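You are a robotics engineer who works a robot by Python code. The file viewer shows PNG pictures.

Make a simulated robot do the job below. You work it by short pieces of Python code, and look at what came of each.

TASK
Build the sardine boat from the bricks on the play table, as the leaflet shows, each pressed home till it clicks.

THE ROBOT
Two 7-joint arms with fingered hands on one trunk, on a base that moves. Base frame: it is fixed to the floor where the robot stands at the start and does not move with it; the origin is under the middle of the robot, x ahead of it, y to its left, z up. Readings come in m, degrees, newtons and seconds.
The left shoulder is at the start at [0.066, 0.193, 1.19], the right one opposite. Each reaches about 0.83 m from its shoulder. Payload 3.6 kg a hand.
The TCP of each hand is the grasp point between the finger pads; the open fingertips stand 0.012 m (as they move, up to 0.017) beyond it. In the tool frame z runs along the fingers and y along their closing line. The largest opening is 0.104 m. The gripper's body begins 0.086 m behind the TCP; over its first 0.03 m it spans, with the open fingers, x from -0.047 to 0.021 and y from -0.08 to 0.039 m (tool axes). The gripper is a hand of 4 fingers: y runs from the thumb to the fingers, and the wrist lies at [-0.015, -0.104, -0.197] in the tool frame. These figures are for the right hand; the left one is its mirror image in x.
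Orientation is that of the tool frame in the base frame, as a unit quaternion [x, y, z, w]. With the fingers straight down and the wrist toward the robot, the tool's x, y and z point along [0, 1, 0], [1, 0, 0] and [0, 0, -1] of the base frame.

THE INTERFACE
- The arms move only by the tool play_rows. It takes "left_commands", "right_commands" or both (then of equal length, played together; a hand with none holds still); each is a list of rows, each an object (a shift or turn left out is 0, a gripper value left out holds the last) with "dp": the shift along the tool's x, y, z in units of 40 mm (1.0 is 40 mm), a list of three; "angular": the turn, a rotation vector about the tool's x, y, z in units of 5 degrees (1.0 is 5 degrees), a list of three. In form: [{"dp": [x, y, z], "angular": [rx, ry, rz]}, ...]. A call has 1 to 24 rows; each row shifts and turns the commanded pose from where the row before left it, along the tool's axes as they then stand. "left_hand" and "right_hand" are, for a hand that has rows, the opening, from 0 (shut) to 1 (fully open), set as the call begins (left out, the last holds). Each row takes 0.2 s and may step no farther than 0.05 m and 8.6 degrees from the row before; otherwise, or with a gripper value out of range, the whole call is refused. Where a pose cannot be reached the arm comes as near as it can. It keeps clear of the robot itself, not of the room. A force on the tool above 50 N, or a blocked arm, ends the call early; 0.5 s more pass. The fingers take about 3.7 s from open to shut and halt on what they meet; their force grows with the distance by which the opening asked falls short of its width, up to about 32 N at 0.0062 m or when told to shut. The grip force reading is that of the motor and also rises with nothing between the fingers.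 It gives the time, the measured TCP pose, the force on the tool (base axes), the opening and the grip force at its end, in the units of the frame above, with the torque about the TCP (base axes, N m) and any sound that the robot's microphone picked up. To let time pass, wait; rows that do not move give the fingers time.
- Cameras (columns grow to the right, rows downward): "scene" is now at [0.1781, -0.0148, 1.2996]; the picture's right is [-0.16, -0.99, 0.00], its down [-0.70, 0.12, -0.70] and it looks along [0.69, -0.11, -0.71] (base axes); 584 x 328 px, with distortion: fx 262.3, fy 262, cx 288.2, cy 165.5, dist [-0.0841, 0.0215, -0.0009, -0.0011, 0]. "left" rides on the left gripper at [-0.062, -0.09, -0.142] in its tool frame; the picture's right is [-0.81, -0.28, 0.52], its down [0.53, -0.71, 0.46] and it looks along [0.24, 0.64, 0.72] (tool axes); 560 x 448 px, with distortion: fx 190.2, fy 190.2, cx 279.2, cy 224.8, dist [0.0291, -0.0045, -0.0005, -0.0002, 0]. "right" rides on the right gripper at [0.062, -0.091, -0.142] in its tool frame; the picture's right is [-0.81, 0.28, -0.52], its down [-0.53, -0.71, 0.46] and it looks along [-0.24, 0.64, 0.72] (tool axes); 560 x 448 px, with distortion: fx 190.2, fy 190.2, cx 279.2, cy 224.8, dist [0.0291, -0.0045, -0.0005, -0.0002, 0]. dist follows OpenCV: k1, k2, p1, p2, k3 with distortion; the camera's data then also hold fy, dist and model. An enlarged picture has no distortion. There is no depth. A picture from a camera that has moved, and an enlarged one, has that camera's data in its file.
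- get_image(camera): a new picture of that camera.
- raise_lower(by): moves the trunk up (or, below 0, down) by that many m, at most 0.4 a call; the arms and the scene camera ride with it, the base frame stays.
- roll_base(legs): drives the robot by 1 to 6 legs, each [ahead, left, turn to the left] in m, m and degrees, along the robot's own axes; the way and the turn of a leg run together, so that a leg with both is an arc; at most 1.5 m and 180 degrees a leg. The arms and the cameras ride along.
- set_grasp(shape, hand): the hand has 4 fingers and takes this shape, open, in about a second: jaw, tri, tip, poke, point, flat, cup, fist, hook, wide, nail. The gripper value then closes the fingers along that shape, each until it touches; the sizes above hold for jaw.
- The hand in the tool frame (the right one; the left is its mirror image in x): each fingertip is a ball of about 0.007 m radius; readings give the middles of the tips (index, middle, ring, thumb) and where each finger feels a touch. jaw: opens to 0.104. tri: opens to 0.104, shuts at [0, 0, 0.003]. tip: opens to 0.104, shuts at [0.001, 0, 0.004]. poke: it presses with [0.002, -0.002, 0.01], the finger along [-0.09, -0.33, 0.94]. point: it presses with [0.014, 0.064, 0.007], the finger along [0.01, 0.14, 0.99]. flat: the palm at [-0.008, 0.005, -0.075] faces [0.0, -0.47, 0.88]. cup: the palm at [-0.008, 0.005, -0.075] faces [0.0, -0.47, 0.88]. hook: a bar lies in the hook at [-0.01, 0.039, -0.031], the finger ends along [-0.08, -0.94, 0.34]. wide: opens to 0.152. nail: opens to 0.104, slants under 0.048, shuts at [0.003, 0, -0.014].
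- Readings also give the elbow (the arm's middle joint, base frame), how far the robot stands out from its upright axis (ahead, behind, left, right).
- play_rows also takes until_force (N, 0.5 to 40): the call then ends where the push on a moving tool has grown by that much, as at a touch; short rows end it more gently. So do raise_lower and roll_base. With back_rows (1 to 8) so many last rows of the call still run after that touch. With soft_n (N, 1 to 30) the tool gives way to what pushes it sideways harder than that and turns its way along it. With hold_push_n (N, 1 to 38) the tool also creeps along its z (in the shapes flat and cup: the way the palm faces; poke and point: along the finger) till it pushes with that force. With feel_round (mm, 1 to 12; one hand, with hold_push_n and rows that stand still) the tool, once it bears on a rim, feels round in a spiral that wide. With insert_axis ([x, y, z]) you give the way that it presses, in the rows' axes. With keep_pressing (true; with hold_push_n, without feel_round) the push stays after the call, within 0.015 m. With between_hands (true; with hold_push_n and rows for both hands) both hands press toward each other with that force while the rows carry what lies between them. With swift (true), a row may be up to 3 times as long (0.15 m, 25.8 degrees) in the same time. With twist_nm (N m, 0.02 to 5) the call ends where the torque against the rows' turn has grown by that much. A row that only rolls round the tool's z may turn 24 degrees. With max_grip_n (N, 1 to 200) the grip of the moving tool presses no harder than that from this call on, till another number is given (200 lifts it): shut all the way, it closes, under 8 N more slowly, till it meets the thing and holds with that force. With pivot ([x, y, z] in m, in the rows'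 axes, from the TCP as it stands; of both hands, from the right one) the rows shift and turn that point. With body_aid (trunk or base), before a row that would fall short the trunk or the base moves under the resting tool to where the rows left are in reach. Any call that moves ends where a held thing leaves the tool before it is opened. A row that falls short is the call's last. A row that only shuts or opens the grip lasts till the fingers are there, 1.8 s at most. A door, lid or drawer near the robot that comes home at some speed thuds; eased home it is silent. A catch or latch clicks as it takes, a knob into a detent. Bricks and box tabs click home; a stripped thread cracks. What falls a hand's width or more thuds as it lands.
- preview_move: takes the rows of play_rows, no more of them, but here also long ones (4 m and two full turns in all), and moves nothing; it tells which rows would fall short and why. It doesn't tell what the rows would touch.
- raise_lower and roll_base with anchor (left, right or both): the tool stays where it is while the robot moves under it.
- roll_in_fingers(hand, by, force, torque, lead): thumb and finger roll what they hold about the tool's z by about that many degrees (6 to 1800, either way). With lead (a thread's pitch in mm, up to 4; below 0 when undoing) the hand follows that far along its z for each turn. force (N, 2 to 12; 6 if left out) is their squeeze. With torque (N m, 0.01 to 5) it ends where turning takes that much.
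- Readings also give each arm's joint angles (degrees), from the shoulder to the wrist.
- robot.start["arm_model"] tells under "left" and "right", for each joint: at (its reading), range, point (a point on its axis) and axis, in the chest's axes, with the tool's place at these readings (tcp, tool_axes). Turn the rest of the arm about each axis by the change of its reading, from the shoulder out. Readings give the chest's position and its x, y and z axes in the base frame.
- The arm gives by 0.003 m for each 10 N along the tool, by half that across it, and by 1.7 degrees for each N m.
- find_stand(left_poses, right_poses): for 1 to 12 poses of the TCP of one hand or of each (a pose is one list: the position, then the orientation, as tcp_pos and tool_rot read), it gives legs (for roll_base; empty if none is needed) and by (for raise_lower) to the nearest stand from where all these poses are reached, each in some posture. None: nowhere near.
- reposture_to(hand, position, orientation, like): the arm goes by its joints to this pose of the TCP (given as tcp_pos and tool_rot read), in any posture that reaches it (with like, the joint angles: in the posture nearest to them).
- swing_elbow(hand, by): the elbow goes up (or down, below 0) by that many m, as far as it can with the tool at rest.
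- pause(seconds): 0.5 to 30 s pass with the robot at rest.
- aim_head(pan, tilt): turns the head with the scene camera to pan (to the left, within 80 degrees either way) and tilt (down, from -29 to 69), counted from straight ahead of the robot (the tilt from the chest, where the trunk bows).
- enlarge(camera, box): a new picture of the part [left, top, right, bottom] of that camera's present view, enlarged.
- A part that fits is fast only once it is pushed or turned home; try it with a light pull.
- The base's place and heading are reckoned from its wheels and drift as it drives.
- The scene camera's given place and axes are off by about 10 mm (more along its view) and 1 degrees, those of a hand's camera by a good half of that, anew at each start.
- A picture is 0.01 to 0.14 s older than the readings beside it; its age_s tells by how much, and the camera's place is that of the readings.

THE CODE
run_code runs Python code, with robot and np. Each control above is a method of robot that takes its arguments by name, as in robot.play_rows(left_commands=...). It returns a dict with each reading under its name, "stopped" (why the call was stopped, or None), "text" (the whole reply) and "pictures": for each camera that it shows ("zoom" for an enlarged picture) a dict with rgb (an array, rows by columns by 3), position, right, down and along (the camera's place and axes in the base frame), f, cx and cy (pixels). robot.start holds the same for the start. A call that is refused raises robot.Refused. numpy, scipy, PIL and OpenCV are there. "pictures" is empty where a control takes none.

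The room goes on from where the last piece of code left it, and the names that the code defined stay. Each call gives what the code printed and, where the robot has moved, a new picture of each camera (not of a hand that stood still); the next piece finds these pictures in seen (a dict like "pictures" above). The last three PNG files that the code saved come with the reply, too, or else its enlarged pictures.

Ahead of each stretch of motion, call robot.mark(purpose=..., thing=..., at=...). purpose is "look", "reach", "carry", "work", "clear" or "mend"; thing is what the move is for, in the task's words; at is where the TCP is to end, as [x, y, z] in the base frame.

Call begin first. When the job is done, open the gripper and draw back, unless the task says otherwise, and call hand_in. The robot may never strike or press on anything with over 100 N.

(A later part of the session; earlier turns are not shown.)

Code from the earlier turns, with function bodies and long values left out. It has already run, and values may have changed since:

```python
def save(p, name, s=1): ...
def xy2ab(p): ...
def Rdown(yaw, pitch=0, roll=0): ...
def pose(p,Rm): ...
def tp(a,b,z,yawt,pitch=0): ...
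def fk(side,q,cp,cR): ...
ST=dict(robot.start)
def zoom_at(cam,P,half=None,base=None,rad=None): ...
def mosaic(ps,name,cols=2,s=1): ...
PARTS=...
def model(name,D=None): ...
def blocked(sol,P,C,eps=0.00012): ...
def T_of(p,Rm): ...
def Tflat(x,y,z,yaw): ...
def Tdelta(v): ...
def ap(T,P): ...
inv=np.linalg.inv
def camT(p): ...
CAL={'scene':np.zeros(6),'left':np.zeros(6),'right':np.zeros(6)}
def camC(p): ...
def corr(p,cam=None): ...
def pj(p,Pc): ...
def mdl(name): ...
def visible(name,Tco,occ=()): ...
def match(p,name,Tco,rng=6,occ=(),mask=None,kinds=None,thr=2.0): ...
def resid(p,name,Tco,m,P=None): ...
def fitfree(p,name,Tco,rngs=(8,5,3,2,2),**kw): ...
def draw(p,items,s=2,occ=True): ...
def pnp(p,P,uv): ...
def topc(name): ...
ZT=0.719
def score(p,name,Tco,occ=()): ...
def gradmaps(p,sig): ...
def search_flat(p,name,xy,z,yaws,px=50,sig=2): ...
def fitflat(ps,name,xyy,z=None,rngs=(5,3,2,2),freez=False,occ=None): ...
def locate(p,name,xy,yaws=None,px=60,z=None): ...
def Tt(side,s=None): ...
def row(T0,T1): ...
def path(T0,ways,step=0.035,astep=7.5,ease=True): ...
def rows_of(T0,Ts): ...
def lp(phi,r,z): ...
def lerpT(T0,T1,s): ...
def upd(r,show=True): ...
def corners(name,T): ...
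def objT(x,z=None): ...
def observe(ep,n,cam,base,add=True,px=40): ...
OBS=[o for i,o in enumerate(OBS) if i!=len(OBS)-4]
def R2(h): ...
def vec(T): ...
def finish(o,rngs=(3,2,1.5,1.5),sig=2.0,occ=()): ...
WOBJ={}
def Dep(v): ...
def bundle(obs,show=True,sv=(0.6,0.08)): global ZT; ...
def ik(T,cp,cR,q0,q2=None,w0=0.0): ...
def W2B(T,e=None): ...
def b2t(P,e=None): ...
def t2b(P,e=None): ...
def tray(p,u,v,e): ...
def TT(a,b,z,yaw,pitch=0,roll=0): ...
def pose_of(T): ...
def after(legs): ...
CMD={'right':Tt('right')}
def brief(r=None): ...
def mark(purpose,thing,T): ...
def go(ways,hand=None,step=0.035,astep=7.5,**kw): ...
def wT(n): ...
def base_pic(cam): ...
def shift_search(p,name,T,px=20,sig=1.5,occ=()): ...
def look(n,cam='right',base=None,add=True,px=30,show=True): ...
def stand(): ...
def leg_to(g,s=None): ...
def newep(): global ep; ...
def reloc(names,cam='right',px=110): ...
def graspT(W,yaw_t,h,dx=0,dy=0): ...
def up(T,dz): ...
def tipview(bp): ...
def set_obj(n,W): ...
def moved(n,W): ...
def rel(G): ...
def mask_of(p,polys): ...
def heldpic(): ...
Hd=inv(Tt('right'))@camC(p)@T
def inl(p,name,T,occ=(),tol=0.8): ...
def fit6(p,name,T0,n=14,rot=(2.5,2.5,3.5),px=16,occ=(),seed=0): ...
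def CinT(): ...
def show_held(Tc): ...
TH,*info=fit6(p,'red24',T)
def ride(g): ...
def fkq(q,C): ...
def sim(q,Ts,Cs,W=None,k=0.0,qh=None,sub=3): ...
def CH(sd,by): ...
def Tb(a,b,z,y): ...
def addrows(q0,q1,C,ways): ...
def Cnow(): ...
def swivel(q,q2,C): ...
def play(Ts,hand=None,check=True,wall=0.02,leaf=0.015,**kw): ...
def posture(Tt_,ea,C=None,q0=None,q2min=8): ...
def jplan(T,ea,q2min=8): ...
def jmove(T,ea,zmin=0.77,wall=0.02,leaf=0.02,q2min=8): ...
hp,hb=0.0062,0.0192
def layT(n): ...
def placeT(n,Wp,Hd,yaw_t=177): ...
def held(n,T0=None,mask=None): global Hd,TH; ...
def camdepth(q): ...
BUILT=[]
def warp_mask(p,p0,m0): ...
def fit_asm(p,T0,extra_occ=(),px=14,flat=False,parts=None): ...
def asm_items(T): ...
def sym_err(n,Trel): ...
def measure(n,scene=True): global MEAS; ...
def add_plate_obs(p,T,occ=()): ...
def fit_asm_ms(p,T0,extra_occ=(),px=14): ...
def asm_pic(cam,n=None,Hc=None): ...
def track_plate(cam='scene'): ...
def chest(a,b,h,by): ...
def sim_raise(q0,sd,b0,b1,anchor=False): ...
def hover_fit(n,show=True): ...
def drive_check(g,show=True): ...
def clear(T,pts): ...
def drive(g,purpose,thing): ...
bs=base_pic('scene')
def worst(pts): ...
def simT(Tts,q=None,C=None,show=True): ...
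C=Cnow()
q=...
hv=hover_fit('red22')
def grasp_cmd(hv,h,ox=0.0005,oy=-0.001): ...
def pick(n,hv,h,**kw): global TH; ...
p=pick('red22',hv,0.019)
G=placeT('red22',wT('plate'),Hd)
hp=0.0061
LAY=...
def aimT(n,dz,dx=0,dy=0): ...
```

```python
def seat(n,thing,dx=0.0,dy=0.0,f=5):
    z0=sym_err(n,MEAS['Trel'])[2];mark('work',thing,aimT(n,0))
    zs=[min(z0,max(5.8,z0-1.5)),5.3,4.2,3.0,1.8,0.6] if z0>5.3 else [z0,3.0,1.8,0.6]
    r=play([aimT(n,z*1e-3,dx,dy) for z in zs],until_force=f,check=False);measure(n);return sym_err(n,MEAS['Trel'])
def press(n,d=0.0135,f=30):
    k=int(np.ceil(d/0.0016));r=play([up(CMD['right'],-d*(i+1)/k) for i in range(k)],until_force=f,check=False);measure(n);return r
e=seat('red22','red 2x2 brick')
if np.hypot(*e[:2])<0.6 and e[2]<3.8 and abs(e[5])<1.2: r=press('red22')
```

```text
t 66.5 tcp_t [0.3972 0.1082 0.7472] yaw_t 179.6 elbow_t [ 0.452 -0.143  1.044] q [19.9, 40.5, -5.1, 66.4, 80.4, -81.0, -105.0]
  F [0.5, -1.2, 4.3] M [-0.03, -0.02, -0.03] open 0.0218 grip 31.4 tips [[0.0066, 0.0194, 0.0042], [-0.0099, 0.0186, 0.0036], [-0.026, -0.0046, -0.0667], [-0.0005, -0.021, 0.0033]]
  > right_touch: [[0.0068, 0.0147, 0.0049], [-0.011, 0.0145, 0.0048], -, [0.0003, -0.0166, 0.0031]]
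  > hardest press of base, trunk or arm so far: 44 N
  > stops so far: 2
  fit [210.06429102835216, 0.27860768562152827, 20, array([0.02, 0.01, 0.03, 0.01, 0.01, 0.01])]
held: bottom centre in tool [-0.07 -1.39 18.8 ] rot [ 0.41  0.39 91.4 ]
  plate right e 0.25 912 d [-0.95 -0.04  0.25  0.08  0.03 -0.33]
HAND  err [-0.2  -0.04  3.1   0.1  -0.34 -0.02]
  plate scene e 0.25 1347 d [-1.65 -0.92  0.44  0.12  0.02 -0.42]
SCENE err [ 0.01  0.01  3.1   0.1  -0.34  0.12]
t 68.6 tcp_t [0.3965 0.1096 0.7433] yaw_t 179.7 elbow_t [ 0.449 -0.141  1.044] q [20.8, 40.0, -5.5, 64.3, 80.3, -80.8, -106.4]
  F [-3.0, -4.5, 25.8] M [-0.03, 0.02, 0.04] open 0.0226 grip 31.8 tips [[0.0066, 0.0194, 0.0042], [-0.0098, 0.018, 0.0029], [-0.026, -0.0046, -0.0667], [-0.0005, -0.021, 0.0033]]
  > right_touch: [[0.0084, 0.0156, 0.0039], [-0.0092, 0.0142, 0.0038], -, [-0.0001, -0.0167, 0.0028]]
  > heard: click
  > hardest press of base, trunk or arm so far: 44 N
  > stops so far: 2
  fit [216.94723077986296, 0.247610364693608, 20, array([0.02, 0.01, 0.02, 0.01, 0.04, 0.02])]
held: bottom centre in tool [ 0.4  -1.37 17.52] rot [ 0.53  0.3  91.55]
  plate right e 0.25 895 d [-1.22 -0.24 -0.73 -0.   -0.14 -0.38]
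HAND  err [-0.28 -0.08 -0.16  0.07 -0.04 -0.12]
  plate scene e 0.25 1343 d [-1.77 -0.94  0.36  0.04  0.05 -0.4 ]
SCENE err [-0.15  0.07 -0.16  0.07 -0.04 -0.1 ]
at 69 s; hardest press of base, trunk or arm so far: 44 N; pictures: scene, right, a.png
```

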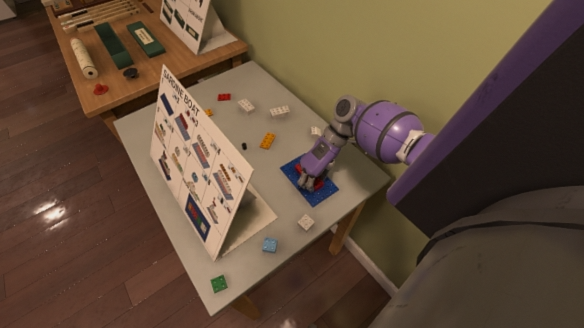

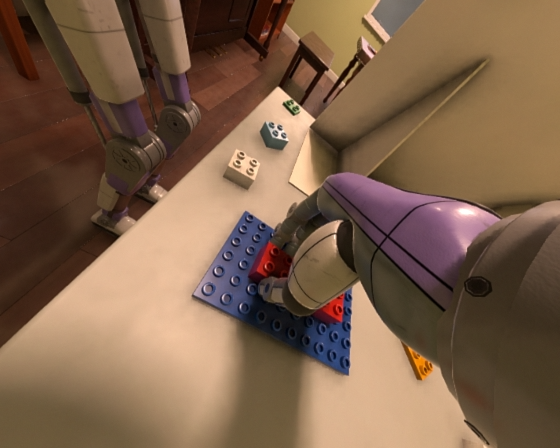

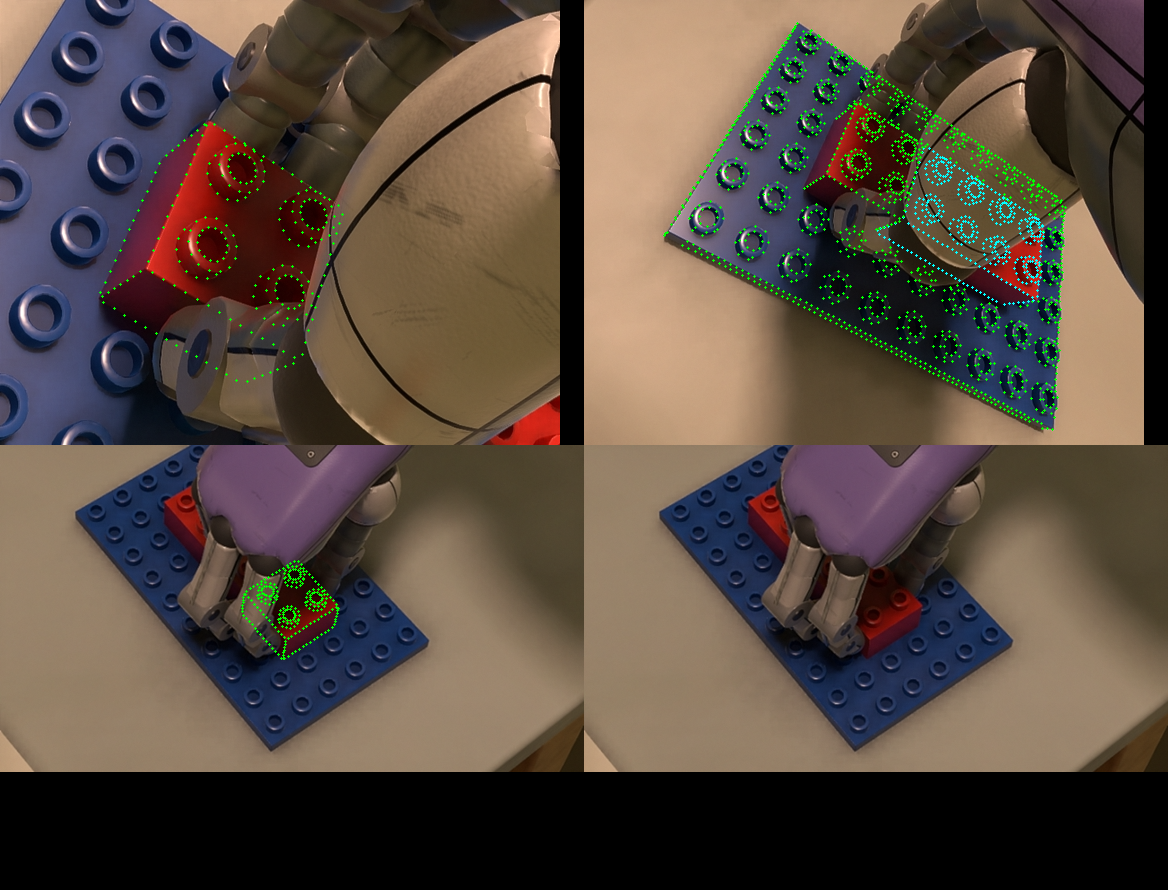

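```python
def release(n,thing,opening=0.48,rise=0.03):
    F=max(0,ST['right_wrist_force'][2]-2);d=F*0.00036
    mark('clear',thing,up(CMD['right'],d+rise))
    if d>0.0008: play([up(CMD['right'],d/2),up(CMD['right'],d)],check=False,quiet=True)
    r=play([CMD['right']],hand=opening,check=False);BUILT.append(n);return r
LAY['w24a'],LAY['w24b']=LAY['w24b'],LAY['w24a']
C=Cnow();q=ST['right_joint angles']
q=simT(path(fkq(q,C)[0],[Tb(.397,.11,.775,179),Tb(.43,.22,.83,130),Tb(.48,.38,.87,75)]),q,C)[0]
q,el=sim_raise(q,stand(),.08,0);print(q,el);C=CH(stand(),0);print(worst(fkq(q,C)[1]))
for ways in ([Tb(.492,.41,.765,72)],[Tb(.492,.41,.738,72)],[Tb(.492,.405,.768,72),Tb(.45,.3,.8,120),Tb(.398,.173,.785,178)],[Tb(.398,.173,.76,178)]):
    q=simT(path(fkq(q,C)[0],ways),q,C)[0]
r=release('red22','red 2x2 brick')
G=graspT(wT('w24a'),72,0.019)
mark('reach','white 2x4 brick',G)
r=go([up(CMD['right'],0.032),TT(.43,.22,.83,130),TT(.48,.38,.87,75)])
p,T=track_plate(); mosaic([draw(p,asm_items(T),1),p],'a.png')
```

```text
sim: wall 0.050 bulb (worst 0.006) leaf 0.127 knuck table 0.181 err 0.000 elbow [ 0.389 -0.002  1.091] q [ 55.  30.  -2.  47.  23. -54.   2.] min q2,q4,q6 [ 30.  47. -82.]
[ 56.4  32.5   1.   62.7  24.1 -60.1   5.5] [ 0.407 -0.004  0.977]
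0.048802991050635416
  sim: wall 0.079 knuck (worst 0.059) leaf 0.123 elbow table 0.173 err 0.000 elbow [0.39  0.031 0.997] q [ 65.  30.  -1.  46.  21. -51.   4.] min q2,q4,q6 [ 30.  46. -56.]
  sim: wall 0.079 knuck (worst 0.082) leaf 0.113 elbow table 0.159 err 0.000 elbow [0.383 0.039 1.001] q [ 67.  28.  -2.  38.  21. -45.   2.] min q2,q4,q6 [ 28.  38. -45.]
  sim: wall 0.041 bulb (worst -0.001) leaf 0.121 elbow table 0.167 err 0.000 elbow [ 0.479 -0.104  0.986] q [ 32.  48.   1.  84.  84. -92. -87.] min q2,q4,q6 [ 29.  44. -92.]
  sim: wall 0.051 bulb (worst 0.008) leaf 0.115 knuck table 0.166 err 0.000 elbow [ 0.472 -0.103  0.979] q [ 33.  46.  -0.  81.  83. -90. -90.] min q2,q4,q6 [ 46.  81. -90.]
t 71.0 tcp_t [0.3955 0.1095 0.7434] yaw_t 179.6 elbow_t [ 0.447 -0.142  1.041] q [20.2, 40.2, -5.3, 65.6, 80.2, -80.8, -105.5]
  F [0.4, 1.0, 0.2] M [0.02, -0.02, 0.02] open 0.0496 grip 0.0 tips [[0.008, 0.0317, 0.0045], [-0.009, 0.0322, 0.0045], [-0.0245, -0.0074, -0.0561], [0.0003, -0.0334, 0.0025]]
  > right_mean force: [0.11, 0.1, 0.12]
  > hardest press of base, trunk or arm so far: 44 N
  > stops so far: 2
  sim: wall 0.050 bulb (worst 0.004) leaf 0.128 knuck table 0.177 err 0.000 elbow [ 0.391 -0.003  1.086] q [ 54.  30.  -2.  49.  22. -55.   3.] min q2,q4,q6 [ 30.  49. -82.]
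t 74.8 tcp_t [0.4827 0.3814 0.8729] yaw_t 74.8 elbow_t [ 0.391 -0.004  1.09 ] q [54.8, 30.1, -2.5, 48.1, 22.7, -54.3, 2.6]
  F [0.4, 0.0, -0.1] M [0.03, 0.04, 0.0] open 0.0494 grip 0.0 tips [[0.008, 0.0317, 0.0045], [-0.009, 0.0322, 0.0045], [-0.0245, -0.0074, -0.0561], [0.0003, -0.0334, 0.0025]]
  > hardest press of base, trunk or arm so far: 44 N
  > stops so far: 2
  plate scene e 0.25 1839 d [-1.88 -0.42  0.54  0.03 -0.02 -0.66]
at 75 s; hardest press of base, trunk or arm so far: 44 N; pictures: scene, right, a.png
```

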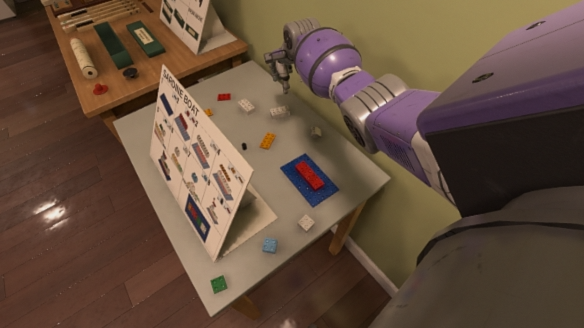

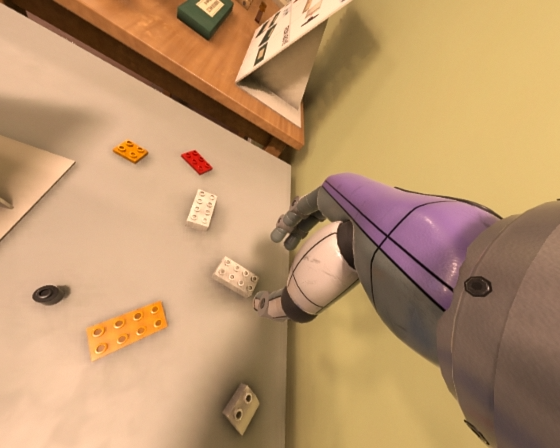

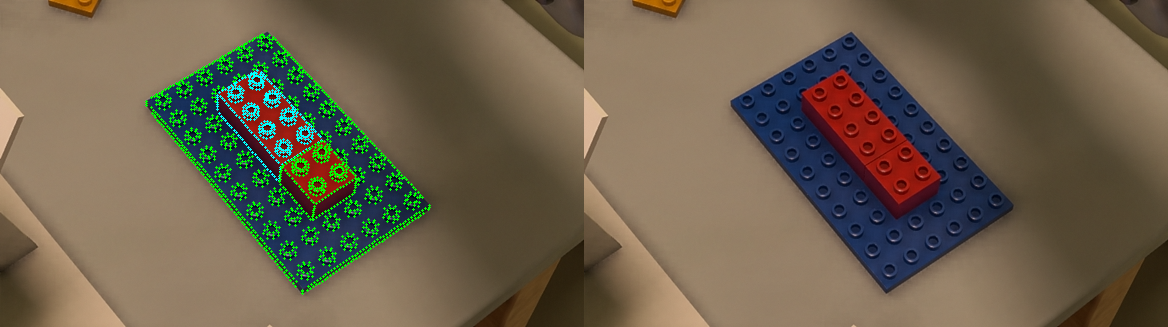

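```python
bp=base_pic('right')
for n in ('w24a','w24b','or24','or22','red23','slope'): look(n,base=bp)
ob=look('black',base=bp,px=90); set_obj('black',ob['flat']); save(draw(ob['p'],[('black',ob['T'])],1),'b.png')
bundle(OBS,show=False,sv=(0.9,0.12)); print(CAL['right'],ZT)
G=graspT(wT('w24a'),72,0.019)
r=upd(robot.raise_lower(by=-0.08),False); brief(r); CMD['right']=Tt('right')
r=go([up(G,0.026)],step=0.02)
hv=hover_fit('w24a')
```

```text
w24a right d [-0.58 -0.9  -0.16] dyaw -0.11 e 0.25 434
w24b right d [-0.5  -1.03  0.23] dyaw -0.14 e 0.25 436
or24 right d [-0.66 -0.81  0.98] dyaw -0.08 e 0.34 411
or22 right d [-0.25  0.1  -0.66] dyaw -0.16 e 0.25 233
red23 right d [-0.26 -0.67 -0.3 ] dyaw -0.15 e 0.23 325
slope right d [-0.96 -0.62  0.62] dyaw -0.08 e 0.25 191
black right d [-0.92  6.04  1.76] dyaw 3.10 e 0.42 75
[ 3.018  -3.3307  5.0905 -0.2963  0.1392  0.0591] 0.7185821848337169
t 76.3 tcp_t [0.4805 0.3823 0.7928] yaw_t 74.9 elbow_t [ 0.403 -0.006  0.976] q [56.4, 32.1, 2.0, 64.1, 23.1, -61.4, 5.5]
  F [-0.8, -0.4, -0.4] M [-0.03, -0.02, -0.01] open 0.0494 grip 0.0 tips [[0.008, 0.0317, 0.0045], [-0.009, 0.0322, 0.0045], [-0.0245, -0.0074, -0.0561], [0.0003, -0.0334, 0.0025]]
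  > hardest press of base, trunk or arm so far: 44 N
  > stops so far: 2
  sim: wall 0.078 knuck (worst 0.054) leaf 0.121 elbow table 0.172 err 0.000 elbow [0.388 0.03  0.997] q [ 66.  30.  -0.  45.  20. -51.   4.] min q2,q4,q6 [ 30.  45. -60.]
t 77.6 tcp_t [0.4917 0.4056 0.7626] yaw_t 71.9 elbow_t [0.387 0.028 0.996] q [65.1, 29.5, -0.1, 45.5, 20.4, -51.5, 3.8]
  F [0.2, 0.4, -1.2] M [0.04, -0.03, -0.02] open 0.0494 grip 0.0 tips [[0.008, 0.0317, 0.0045], [-0.009, 0.0322, 0.0045], [-0.0245, -0.0074, -0.0561], [0.0003, -0.0334, 0.0025]]
  > hardest press of base, trunk or arm so far: 44 N
  > stops so far: 2
w24a d [-0.43 -0.75 -1.03] dyaw -0.00 e 0.26 340 inl 361
held: bottom centre in tool [ 0.71  1.39 43.92] rot [-0.2  -0.11  0.13]
at 78 s; hardest press of base, trunk or arm so far: 44 N; pictures: scene, right, left, b.png, a.png
```

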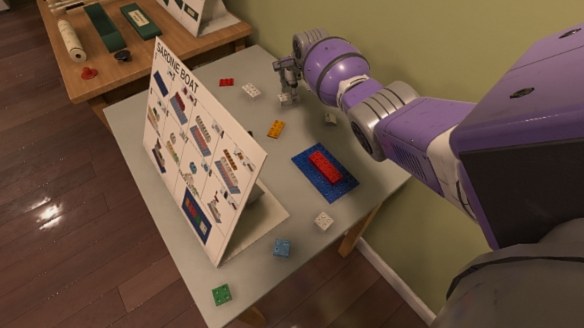

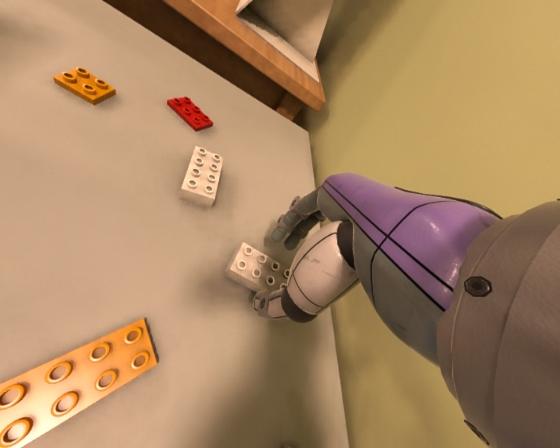

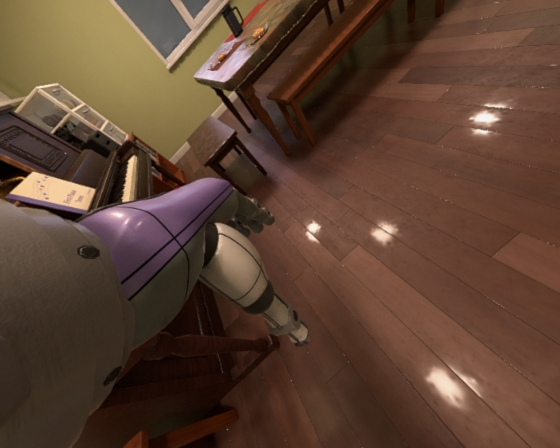

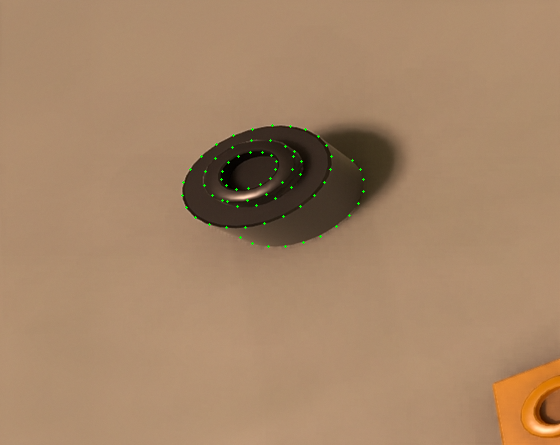

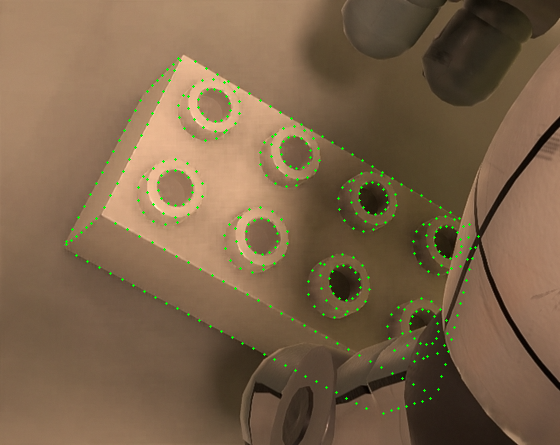

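```python
p=pick('w24a',hv,0.018,ox=-0.004); save(draw(p,[('w24a',TH)],1),'b.png')
assert ST['right_grip_force']>20 and abs(Hd[2,3]-0.018)<0.003
G=placeT('w24a',wT('plate'),Hd)
mark('carry','white 2x4 brick',G)
r=go([up(CMD['right'],0.03),TT(.44,.29,.80,125),up(G,0.02)@T_of([-0.012,0,0],np.eye(3)),up(G,0.011)])
measure('w24a')
```

```text
sim: wall 0.079 knuck (worst 0.077) leaf 0.108 elbow table 0.160 err 0.000 elbow [0.378 0.042 1.003] q [ 69.  28.  -1.  36.  20. -45.   2.] min q2,q4,q6 [ 28.  36. -50.]
t 80.2 tcp_t [0.4885 0.4103 0.7371] yaw_t 71.9 elbow_t [0.379 0.04  1.002] q [68.2, 27.8, -0.9, 36.0, 20.2, -44.8, 1.7]
  F [-0.4, -0.9, 0.3] M [0.02, 0.02, -0.01] open 0.0223 grip 31.9 tips [[0.0067, 0.0188, 0.0039], [-0.0102, 0.0191, 0.0033], [-0.0254, -0.0066, -0.0598], [-0.0008, -0.0218, 0.0016]]
  > right_mean force: [0.05, -0.05, 0.23]
  > right_touch: [[0.0078, 0.0142, 0.0037], [-0.0097, 0.0143, 0.0027], -, [0.0006, -0.0174, 0.0021]]
  > hardest press of base, trunk or arm so far: 44 N
  > stops so far: 2
  fit [269.9353320866054, 0.2612652615508045, 19, array([0.  , 0.01, 0.01, 0.01, 0.01, 0.01])]
held: bottom centre in tool [-4.42 -1.23 17.92] rot [ 0.33 -0.99  0.56]
  sim: wall 0.046 bulb (worst 0.004) leaf 0.114 elbow table 0.168 err 0.000 elbow [ 0.472 -0.103  0.978] q [ 33.  46.   2.  81.  83. -93. -89.] min q2,q4,q6 [ 29.  41. -94.]
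t 84.1 tcp_t [0.4011 0.1673 0.7705] yaw_t 178.8 elbow_t [ 0.476 -0.103  0.983] q [32.5, 46.7, 1.7, 81.3, 83.8, -92.5, -89.5]
  F [0.4, -0.3, 0.2] M [-0.02, 0.01, -0.01] open 0.0219 grip 31.6 tips [[0.0067, 0.0179, 0.0036], [-0.011, 0.0181, 0.0028], [-0.0258, -0.0034, -0.0653], [-0.0006, -0.0223, 0.0022]]
  > right_touch: [[0.007, 0.0139, 0.0043], [-0.0103, 0.0146, 0.003], -, [-0.0004, -0.0166, 0.0015]]
  > hardest press of base, trunk or arm so far: 44 N
  > stops so far: 2
  fit [279.23892933067253, 0.2549150895725284, 18, array([0.  , 0.01, 0.01, 0.01, 0.  , 0.01])]
held: bottom centre in tool [-4.79 -1.6  17.72] rot [ 0.31 -1.44  0.54]
  plate right e 0.25 1248 d [ 0.03  1.34  0.87  0.13 -0.1  -0.02]
HAND  err [ 1.43  1.68  9.72 -0.51  0.61  0.25]
  plate scene e 0.25 1725 d [0.36 0.71 0.52 0.12 0.02 0.  ]
SCENE err [ 1.52  1.58  9.72 -0.51  0.61  0.21]
at 84 s; hardest press of base, trunk or arm so far: 44 N; pictures: scene, right, b.png, a.png
```

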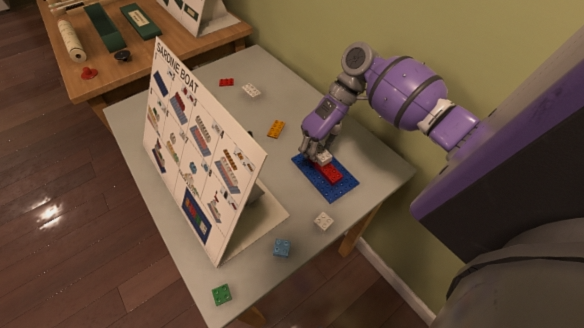

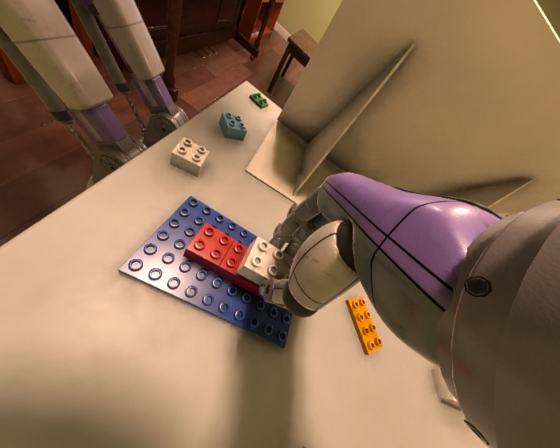

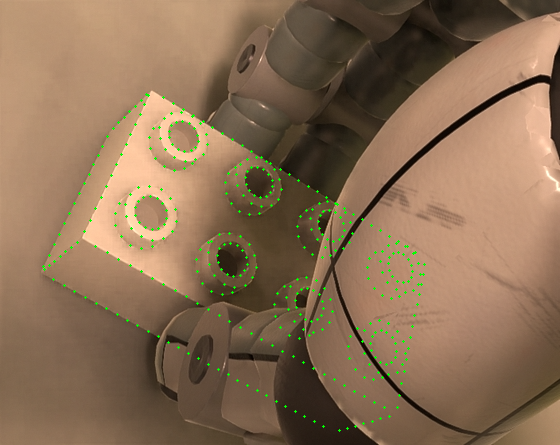

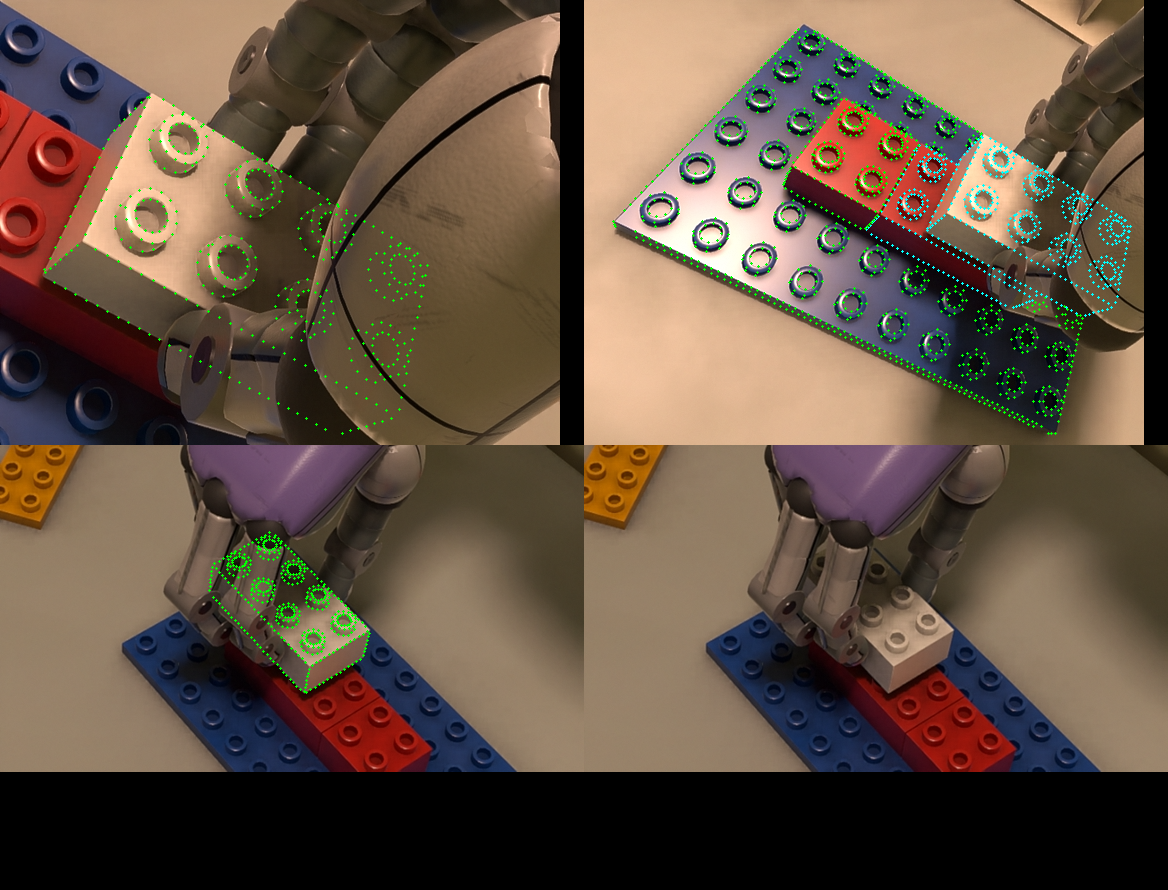

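```python
e=seat('w24a','white 2x4 brick')
if np.hypot(*e[:2])<0.6 and e[2]<3.8 and abs(e[5])<1.2: r=press('w24a')
```

```text
t 86.2 tcp_t [0.3992 0.1684 0.7647] yaw_t 178.2 elbow_t [ 0.476 -0.103  0.977] q [33.3, 46.2, 0.6, 80.6, 82.6, -92.0, -88.9]
  F [0.9, 0.3, 1.0] M [0.02, 0.03, -0.03] open 0.0219 grip 31.5 tips [[0.0067, 0.0179, 0.0036], [-0.011, 0.0181, 0.0028], [-0.0258, -0.0034, -0.0653], [-0.0006, -0.0223, 0.0022]]
  > right_touch: [[0.007, 0.0144, 0.0044], [-0.0102, 0.0141, 0.0026], -, [-0.0015, -0.0169, 0.0018]]
  > hardest press of base, trunk or arm so far: 44 N
  > stops so far: 2
  > stopped in row 6 (right hand): the force on the tool changed by as much as was asked; the commanded pose now lies on the row's line, as far along as the tool got
  fit [275.8775926386802, 0.2559679664585527, 18, array([0.  , 0.  , 0.01, 0.01, 0.01, 0.  ])]
held: bottom centre in tool [-4.84 -1.54 17.61] rot [ 0.01 -1.23  0.25]
  plate right e 0.25 1265 d [ 1.64  0.23 -0.08  0.13 -0.13  0.13]
HAND  err [-0.13  0.16  3.54 -0.06 -0.27 -0.03]
  plate scene e 0.25 1715 d [0.63 0.34 0.52 0.03 0.02 0.12]
SCENE err [ 0.05  0.02  3.54 -0.06 -0.27 -0.  ]
t 88.3 tcp_t [0.3991 0.1687 0.7615] yaw_t 178.3 elbow_t [ 0.469 -0.099  0.977] q [33.8, 45.8, 0.1, 79.2, 82.4, -91.6, -89.9]
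  F [-1.3, -4.0, 22.8] M [-0.05, -0.02, 0.05] open 0.0223 grip 31.7 tips [[0.0067, 0.0179, 0.0036], [-0.011, 0.0181, 0.0028], [-0.0258, -0.0034, -0.0653], [0.0003, -0.0224, 0.0015]]
  > right_touch: [[0.0071, 0.0144, 0.004], [-0.0111, 0.0141, 0.0032], -, [-0.0004, -0.0179, 0.0015]]
  > hardest press of base, trunk or arm so far: 44 N
  > stops so far: 2
  fit [275.7541014013317, 0.25879408232484014, 18, array([0.  , 0.  , 0.01, 0.01, 0.01, 0.  ])]
held: bottom centre in tool [-4.   -1.71 16.39] rot [-0.06 -0.51  0.32]
  plate right e 0.25 1251 d [ 0.58  0.4  -0.22  0.14 -0.03  0.08]
HAND  err [-0.14  0.1   0.38 -0.25 -0.77 -0.12]
  plate scene e 0.25 1716 d [0.52 0.43 0.45 0.04 0.02 0.09]
SCENE err [ 0.01 -0.18  0.38 -0.25 -0.77 -0.21]
at 88 s; hardest press of base, trunk or arm so far: 44 N; pictures: scene, right, a.png
```

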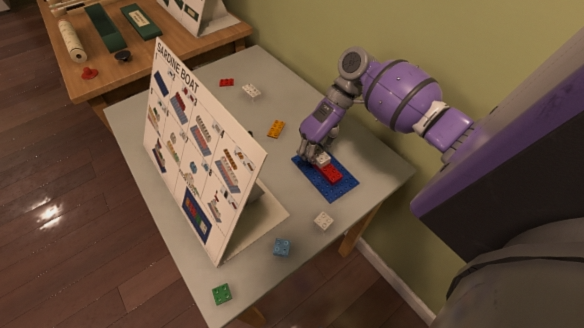

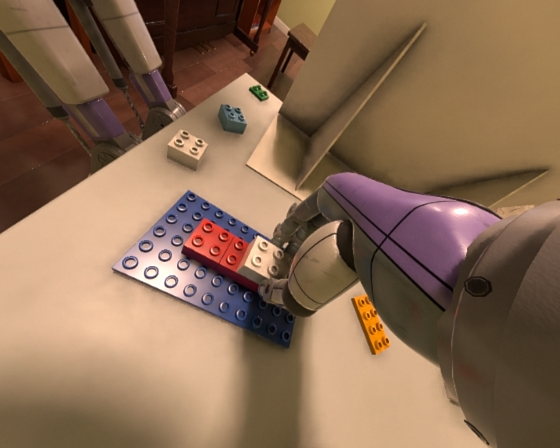

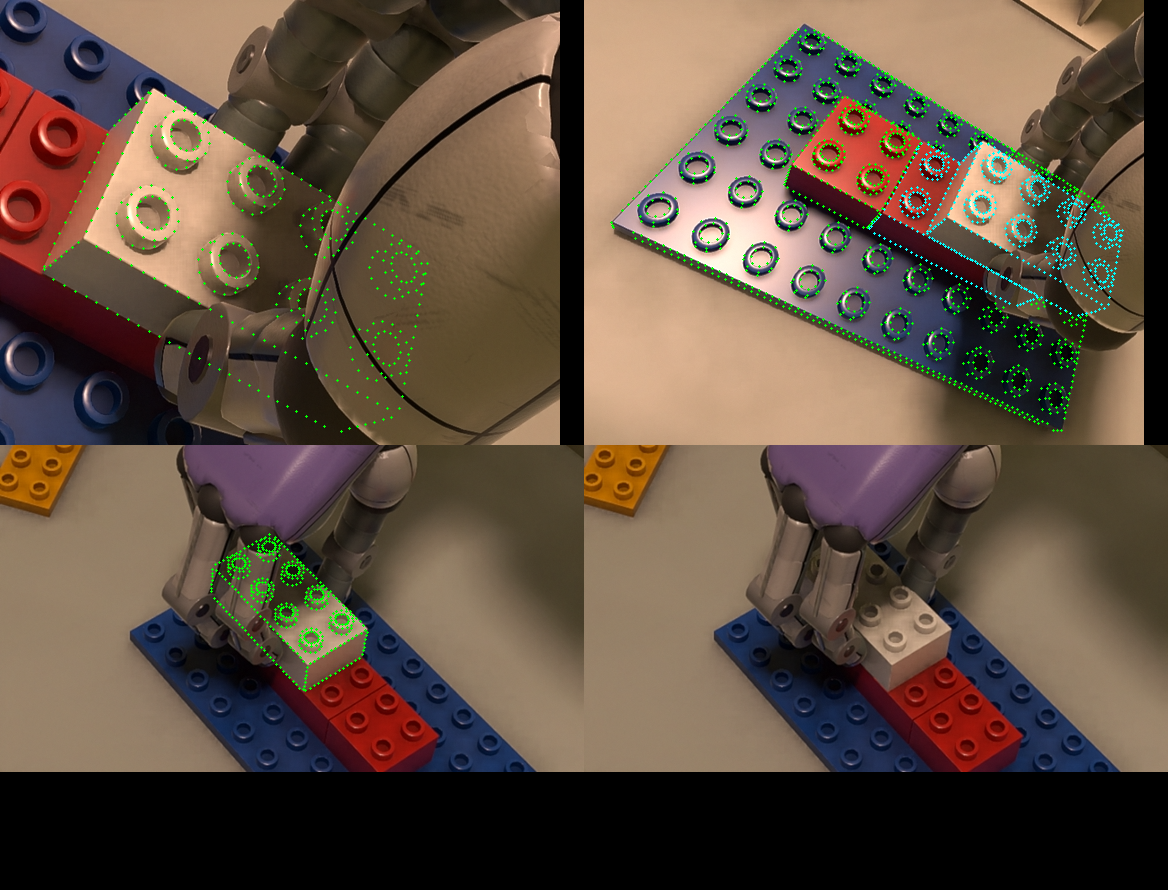

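```python
def press_more(n,d=0.0036,f=12):
    z0=sym_err(n,MEAS['Trel'])[2]*1e-3;G=aimT(n,z0-d);r=play([lerpT(CMD['right'],G,(i+1)/3) for i in range(3)],until_force=f,check=False);measure(n);return r
r=press_more('w24a')
```

```text
t 89.1 tcp_t [0.3997 0.1686 0.7581] yaw_t 178.4 elbow_t [ 0.473 -0.106  0.974] q [32.8, 45.9, 0.7, 80.3, 82.2, -90.7, -90.4]
  F [-1.0, -4.1, 27.7] M [-0.04, -0.04, 0.05] open 0.0226 grip 32.8 tips [[0.0067, 0.0179, 0.0036], [-0.011, 0.0181, 0.0028], [-0.0258, -0.0034, -0.0653], [0.0003, -0.0224, 0.0015]]
  > right_touch: [[0.0068, 0.0142, 0.0042], [-0.0099, 0.0143, 0.0026], -, [-0.0004, -0.018, 0.0015]]
  > heard: click
  > hardest press of base, trunk or arm so far: 44 N
  > stops so far: 2
  fit [274.0502792065019, 0.2545508481821447, 18, array([0.  , 0.01, 0.01, 0.01, 0.01, 0.01])]
held: bottom centre in tool [-3.9  -1.82 16.12] rot [-0.24 -0.16  0.59]
  plate right e 0.25 1250 d [ 0.47 -0.25  0.29  0.13 -0.08  0.05]
HAND  err [-0.17  0.1   0.17 -0.2   0.03 -0.15]
  plate scene e 0.25 1713 d [0.62 0.38 0.43 0.07 0.02 0.08]
SCENE err [ 0.01  0.08  0.17 -0.2   0.03 -0.22]
at 89 s; hardest press of base, trunk or arm so far: 44 N; pictures: scene, a.png
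```

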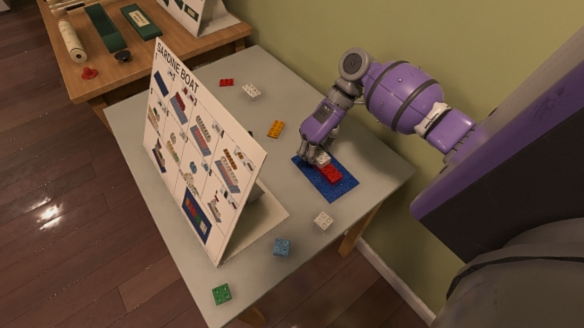

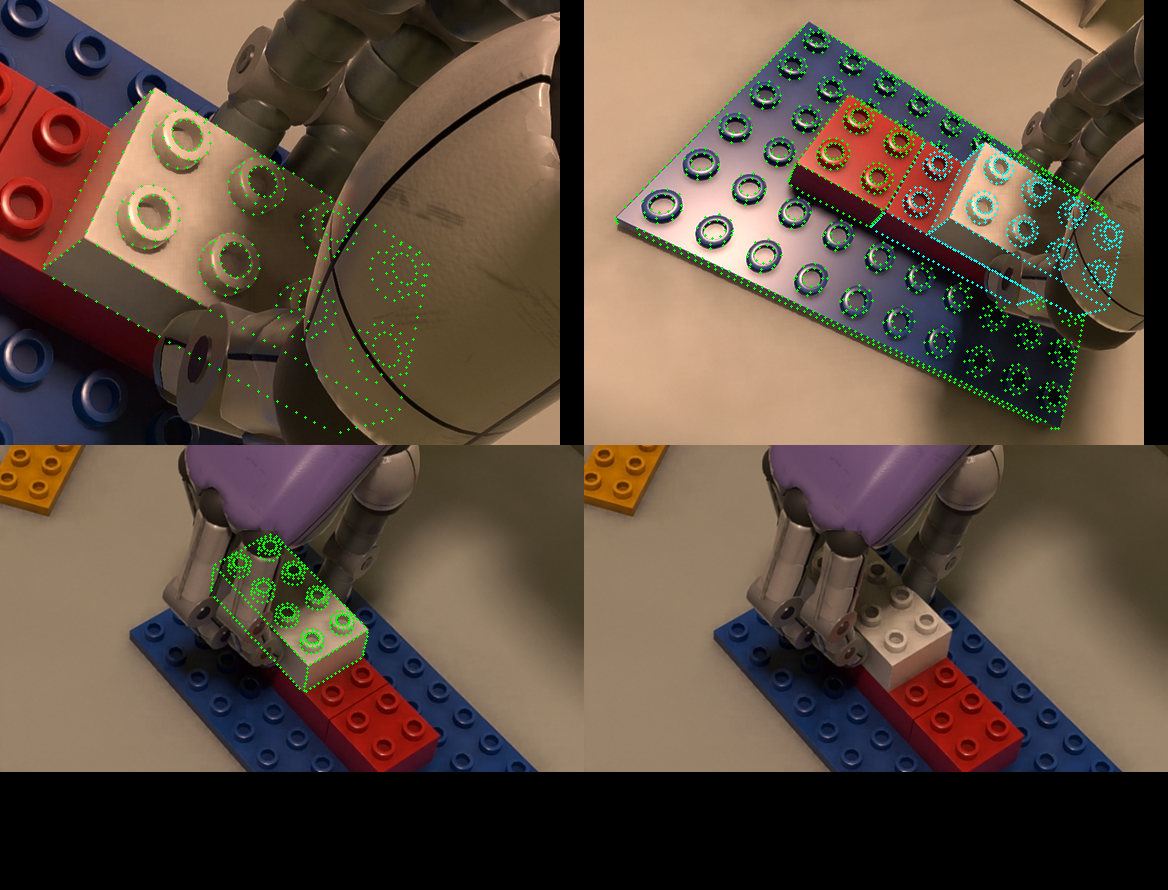

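```python
def arc_stands(s,g,n=8):
    l=leg_to(g,np.array(s));out=[]
    for u in np.linspace(0,1,n+1)[1:]:
        t=np.radians(l[2])*u;V=np.eye(2) if abs(t)<1e-6 else np.array([[np.sin(t),-(1-np.cos(t))],[1-np.cos(t),np.sin(t)]])/t
        out.append(np.r_[np.array(s[:2])+R2(np.radians(s[2]))@V@(np.array(l[:2])*u),s[2]+l[2]*u])
    return out
def ride_check(gs,q=None,C=None,s=None):
    s=stand() if s is None else np.array(s);C=Cnow() if C is None else C;q=ST['right_joint angles'] if q is None else q;ss=[s]
    for g in gs: ss+=arc_stands(ss[-1],g)
    res=[]
    for c in ss:
        Cu=Tflat(*c[:2],0,c[2])@inv(Tflat(*s[:2],0,s[2]))@C;T,pts,_=fkq(q,Cu);w,lf,_t=clear(T,pts);res.append((w,lf,min(np.hypot(max(0,abs(c[0]-a)-.02),.03-c[1]) for a in (.05,.54))))
    w,l,lg=[min(r_[i] for r_ in res) for i in range(3)]
    print('  ride: wall %.3f %s leaf %.3f %s leg %.3f tcp'%(*w,*l,lg),T[:3,3].round(3),'yaw %.0f'%np.degrees(np.arctan2(T[1,1],T[0,1])));return Cu,w[0],l[0],lg,T
def chain(q,C,*wayss):
    for ways in wayss: q=simT(path(fkq(q,C)[0],ways),q,C)[0]
    return q
FS=(0.292,-0.142,128);N3=(0.067,-0.32,108)
print({n:(xy2ab(WOBJ[n]).round(3),round(WOBJ[n][2]+26.5,1)) for n in ('w24b','or22','or24','red23','black','plate')})
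for way in (Tb(.39,.32,.81,148),Tb(.41,.34,.81,130),Tb(.42,.32,.81,140)):
    C=Cnow();q=chain(ST['right_joint angles'],C,[Tb(.399,.169,.795,178),way])
    C=ride_check([(0.19,-0.245,113),FS],q,C)[0]
    q=chain(q,C,[Tb(.413,.506,.765,181)],[Tb(.413,.506,.737,181)],[Tb(.413,.506,.775,181)])
    C=ride_check([N3],q,C,FS)[0]
    q=chain(q,C,[Tb(.397,.2,.81,175),Tb(.397,.107,.80,178)],[Tb(.397,.107,.76,178)]);print()
```

```text
{'w24b': (array([0.414, 0.504]), np.float64(91.1)), 'or22': (array([0.29 , 0.569]), np.float64(78.5)), 'or24': (array([0.388, 0.331]), np.float64(32.7)), 'red23': (array([0.379, 0.608]), np.float64(148.5)), 'black': (array([0.312, 0.351]), np.float64(25.2)), 'plate': (array([0.4  , 0.141]), np.float64(-92.1))}
  sim: wall 0.047 bulb (worst 0.002) leaf 0.120 knuck table 0.174 err 0.000 elbow [ 0.43  -0.006  0.998] q [ 59.  39.  -6.  62.  70. -81. -67.] min q2,q4,q6 [ 39.  62. -92.]
  ride: wall 0.080 bulb leaf 0.027 knuck leg 0.281 tcp [0.247 0.517 0.81 ] yaw -179
  sim: wall 0.006 fore (worst -0.023) leaf 0.043 knuck table 0.178 err 0.000 elbow [0.538 0.237 1.003] q [ 42.  49.   7.  55.  81. -83. -87.] min q2,q4,q6 [ 40.  55. -83.]
  sim: wall 0.015 fore (worst -0.012) leaf 0.139 knuck table 0.159 err 0.000 elbow [0.525 0.241 0.998] q [ 45.  47.   5.  48.  80. -80. -91.] min q2,q4,q6 [ 47.  48. -80.]
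  sim: wall 0.003 fore (worst -0.026) leaf 0.144 knuck table 0.172 err 0.000 elbow [0.542 0.236 1.005] q [ 42.  50.   7.  57.  81. -83. -85.] min q2,q4,q6 [ 48.  53. -83.]
  ride: wall 0.003 fore leaf 0.140 knuck leg 0.280 tcp [0.402 0.248 0.775] yaw 161
  sim: wall 0.049 bulb (worst 0.011) leaf 0.129 knuck table 0.194 err 0.000 elbow [ 0.477 -0.17   1.001] q [  5.  49.  30.  91.  90. -91. -87.] min q2,q4,q6 [ 49.  61. -92.]
  sim: wall 0.051 bulb (worst 0.013) leaf 0.128 knuck table 0.171 err 0.000 elbow [ 0.467 -0.167  0.989] q [  7.  47.  26.  85.  87. -88. -92.] min q2,q4,q6 [ 47.  85. -90.]

  sim: wall 0.047 bulb (worst -0.000) leaf 0.121 knuck table 0.175 err 0.000 elbow [ 0.43  -0.013  0.991] q [ 57.  38.  -3.  64.  63. -73. -51.] min q2,q4,q6 [ 38.  64. -92.]
  ride: wall 0.078 wrist leaf 0.041 knuck leg 0.281 tcp [0.253 0.545 0.81 ] yaw 163
  sim: wall 0.007 fore (worst -0.023) leaf 0.054 knuck table 0.178 err 0.000 elbow [0.537 0.237 1.002] q [ 42.  49.   7.  55.  80. -83. -87.] min q2,q4,q6 [ 40.  55. -83.]
  sim: wall 0.015 fore (worst -0.012) leaf 0.139 knuck table 0.159 err 0.000 elbow [0.525 0.241 0.998] q [ 45.  47.   6.  48.  79. -81. -92.] min q2,q4,q6 [ 47.  48. -81.]
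  sim: wall 0.004 fore (worst -0.026) leaf 0.144 knuck table 0.172 err 0.000 elbow [0.541 0.236 1.004] q [ 42.  49.   8.  57.  80. -84. -85.] min q2,q4,q6 [ 48.  53. -84.]
  ride: wall 0.004 fore leaf 0.140 knuck leg 0.280 tcp [0.402 0.248 0.775] yaw 161
  sim: wall 0.050 bulb (worst 0.011) leaf 0.129 knuck table 0.193 err 0.000 elbow [ 0.475 -0.17   0.999] q [  5.  49.  31.  91.  89. -92. -87.] min q2,q4,q6 [ 49.  61. -92.]
  sim: wall 0.052 bulb (worst 0.013) leaf 0.128 knuck table 0.170 err 0.000 elbow [ 0.466 -0.167  0.987] q [  8.  47.  26.  85.  87. -89. -92.] min q2,q4,q6 [ 47.  85. -90.]

  sim: wall 0.046 bulb (worst 0.000) leaf 0.120 knuck table 0.175 err 0.000 elbow [ 0.439 -0.016  0.998] q [ 57.  41.  -3.  62.  69. -78. -62.] min q2,q4,q6 [ 41.  62. -92.]
  ride: wall 0.057 wrist leaf 0.051 knuck leg 0.281 tcp [0.272 0.533 0.81 ] yaw 173
  sim: wall 0.006 fore (worst -0.023) leaf 0.065 knuck table 0.178 err 0.000 elbow [0.538 0.237 1.003] q [ 42.  49.   7.  55.  80. -83. -87.] min q2,q4,q6 [ 42.  55. -83.]
  sim: wall 0.015 fore (worst -0.012) leaf 0.139 knuck table 0.159 err 0.000 elbow [0.525 0.241 0.998] q [ 45.  47.   5.  48.  79. -81. -92.] min q2,q4,q6 [ 47.  48. -81.]
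  sim: wall 0.003 fore (worst -0.026) leaf 0.144 knuck table 0.172 err 0.000 elbow [0.542 0.236 1.005] q [ 42.  50.   8.  57.  81. -83. -85.] min q2,q4,q6 [ 48.  53. -83.]
  ride: wall 0.003 fore leaf 0.140 knuck leg 0.280 tcp [0.402 0.248 0.775] yaw 161
  sim: wall 0.049 bulb (worst 0.011) leaf 0.129 knuck table 0.193 err 0.000 elbow [ 0.476 -0.17   1.   ] q [  5.  49.  30.  91.  89. -92. -87.] min q2,q4,q6 [ 49.  61. -92.]
  sim: wall 0.051 bulb (worst 0.013) leaf 0.128 knuck table 0.170 err 0.000 elbow [ 0.467 -0.167  0.988] q [  7.  47.  26.  85.  87. -88. -92.] min q2,q4,q6 [ 47.  85. -90.]
at 89 s; hardest press of base, trunk or arm so far: 44 N; pictures: none, as the robot has not moved
```

```python
F2=(0.27,-0.18,120);N3=(0.05,-0.275,97)
for way in (Tb(.48,.34,.80,45),Tb(.47,.36,.80,60)):
    C=Cnow();q=chain(ST['right_joint angles'],C,[Tb(.399,.169,.793,178),way])
    C=ride_check([(0.17,-0.25,108),F2],q,C)[0]
    q=chain(q,C,[Tb(.414,.504,.765,1)],[Tb(.414,.504,.737,1)],[Tb(.414,.504,.765,3),Tb(.41,.54,.79,55)])
    C=ride_check([(0.17,-0.255,109),N3],q,C,F2)[0]
    q=chain(q,C,[Tb(.42,.2,.815,130),Tb(.397,.107,.795,178)],[Tb(.397,.107,.76,178)]);print()
```

```text
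sim: wall 0.047 bulb (worst -0.004) leaf 0.106 fore table 0.138 err 0.000 elbow [ 0.36  -0.023  0.94 ] q [ 51.  22.  11.  78.  -5. -76.  35.] min q2,q4,q6 [ 22.  78. -92.]
  ride: wall 0.083 knuck leaf 0.071 cam leg 0.286 tcp [0.39  0.535 0.8  ] yaw 70
  sim: wall 0.128 elbow (worst 0.012) leaf 0.042 wrist table 0.145 err 0.000 elbow [0.358 0.203 0.985] q [ 69.  13.  16.  47. -39. -96.  96.] min q2,q4,q6 [ 13.  47. -96.]
  sim: wall 0.147 knuck (worst 0.133) leaf 0.048 bulb table 0.154 err 0.000 elbow [0.358 0.207 0.991] q [ 70.  13.  16.  39. -38. -91. 100.] min q2,q4,q6 [ 13.  39. -91.]
  sim: wall 0.139 elbow (worst 0.025) leaf 0.044 wrist table 0.147 err 0.000 elbow [0.42  0.165 0.945] q [ 54.  20.  12.  72. -15. -78.  47.] min q2,q4,q6 [ 13.  45. -95.]
  ride: wall 0.100 knuck leaf 0.068 fore leg 0.290 tcp [0.46  0.333 0.79 ] yaw 32
  sim: wall 0.051 bulb (worst 0.005) leaf 0.074 fore table 0.144 err 0.000 elbow [ 0.469 -0.169  0.986] q [ 16.  48.  18.  93.  86. -94. -87.] min q2,q4,q6 [ 21.  75. -94.]
  sim: wall 0.057 bulb (worst 0.011) leaf 0.128 knuck table 0.165 err 0.000 elbow [ 0.46  -0.167  0.976] q [ 17.  46.  15.  88.  84. -92. -92.] min q2,q4,q6 [ 46.  88. -92.]

  sim: wall 0.047 bulb (worst -0.004) leaf 0.120 fore table 0.147 err 0.000 elbow [ 0.377 -0.019  0.951] q [ 52.  26.   8.  75.   7. -70.  22.] min q2,q4,q6 [ 26.  75. -92.]
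  ride: wall 0.097 knuck leaf 0.073 cam leg 0.286 tcp [0.372 0.549 0.8  ] yaw 85
  sim: wall 0.113 elbow (worst 0.012) leaf 0.041 wrist table 0.146 err 0.000 elbow [0.36  0.203 0.985] q [ 69.  14.  15.  47. -37. -96.  97.] min q2,q4,q6 [ 13.  47. -96.]
  sim: wall 0.147 knuck (worst 0.133) leaf 0.049 bulb table 0.154 err 0.000 elbow [0.359 0.208 0.991] q [ 70.  14.  15.  39. -37. -91. 100.] min q2,q4,q6 [ 14.  39. -91.]
  sim: wall 0.135 elbow (worst 0.025) leaf 0.044 wrist table 0.148 err 0.000 elbow [0.424 0.166 0.946] q [ 54.  21.  11.  72. -14. -79.  48.] min q2,q4,q6 [ 13.  45. -96.]
  ride: wall 0.100 knuck leaf 0.071 fore leg 0.290 tcp [0.46  0.333 0.79 ] yaw 32
  sim: wall 0.049 bulb (worst 0.005) leaf 0.077 fore table 0.146 err 0.000 elbow [ 0.472 -0.169  0.989] q [ 16.  49.  17.  93.  87. -93. -87.] min q2,q4,q6 [ 22.  75. -93.]
  sim: wall 0.055 bulb (worst 0.011) leaf 0.128 knuck table 0.166 err 0.000 elbow [ 0.463 -0.168  0.979] q [ 17.  47.  14.  88.  85. -91. -91.] min q2,q4,q6 [ 47.  88. -91.]
at 89 s; hardest press of base, trunk or arm so far: 44 N; pictures: none, as the robot has not moved
```

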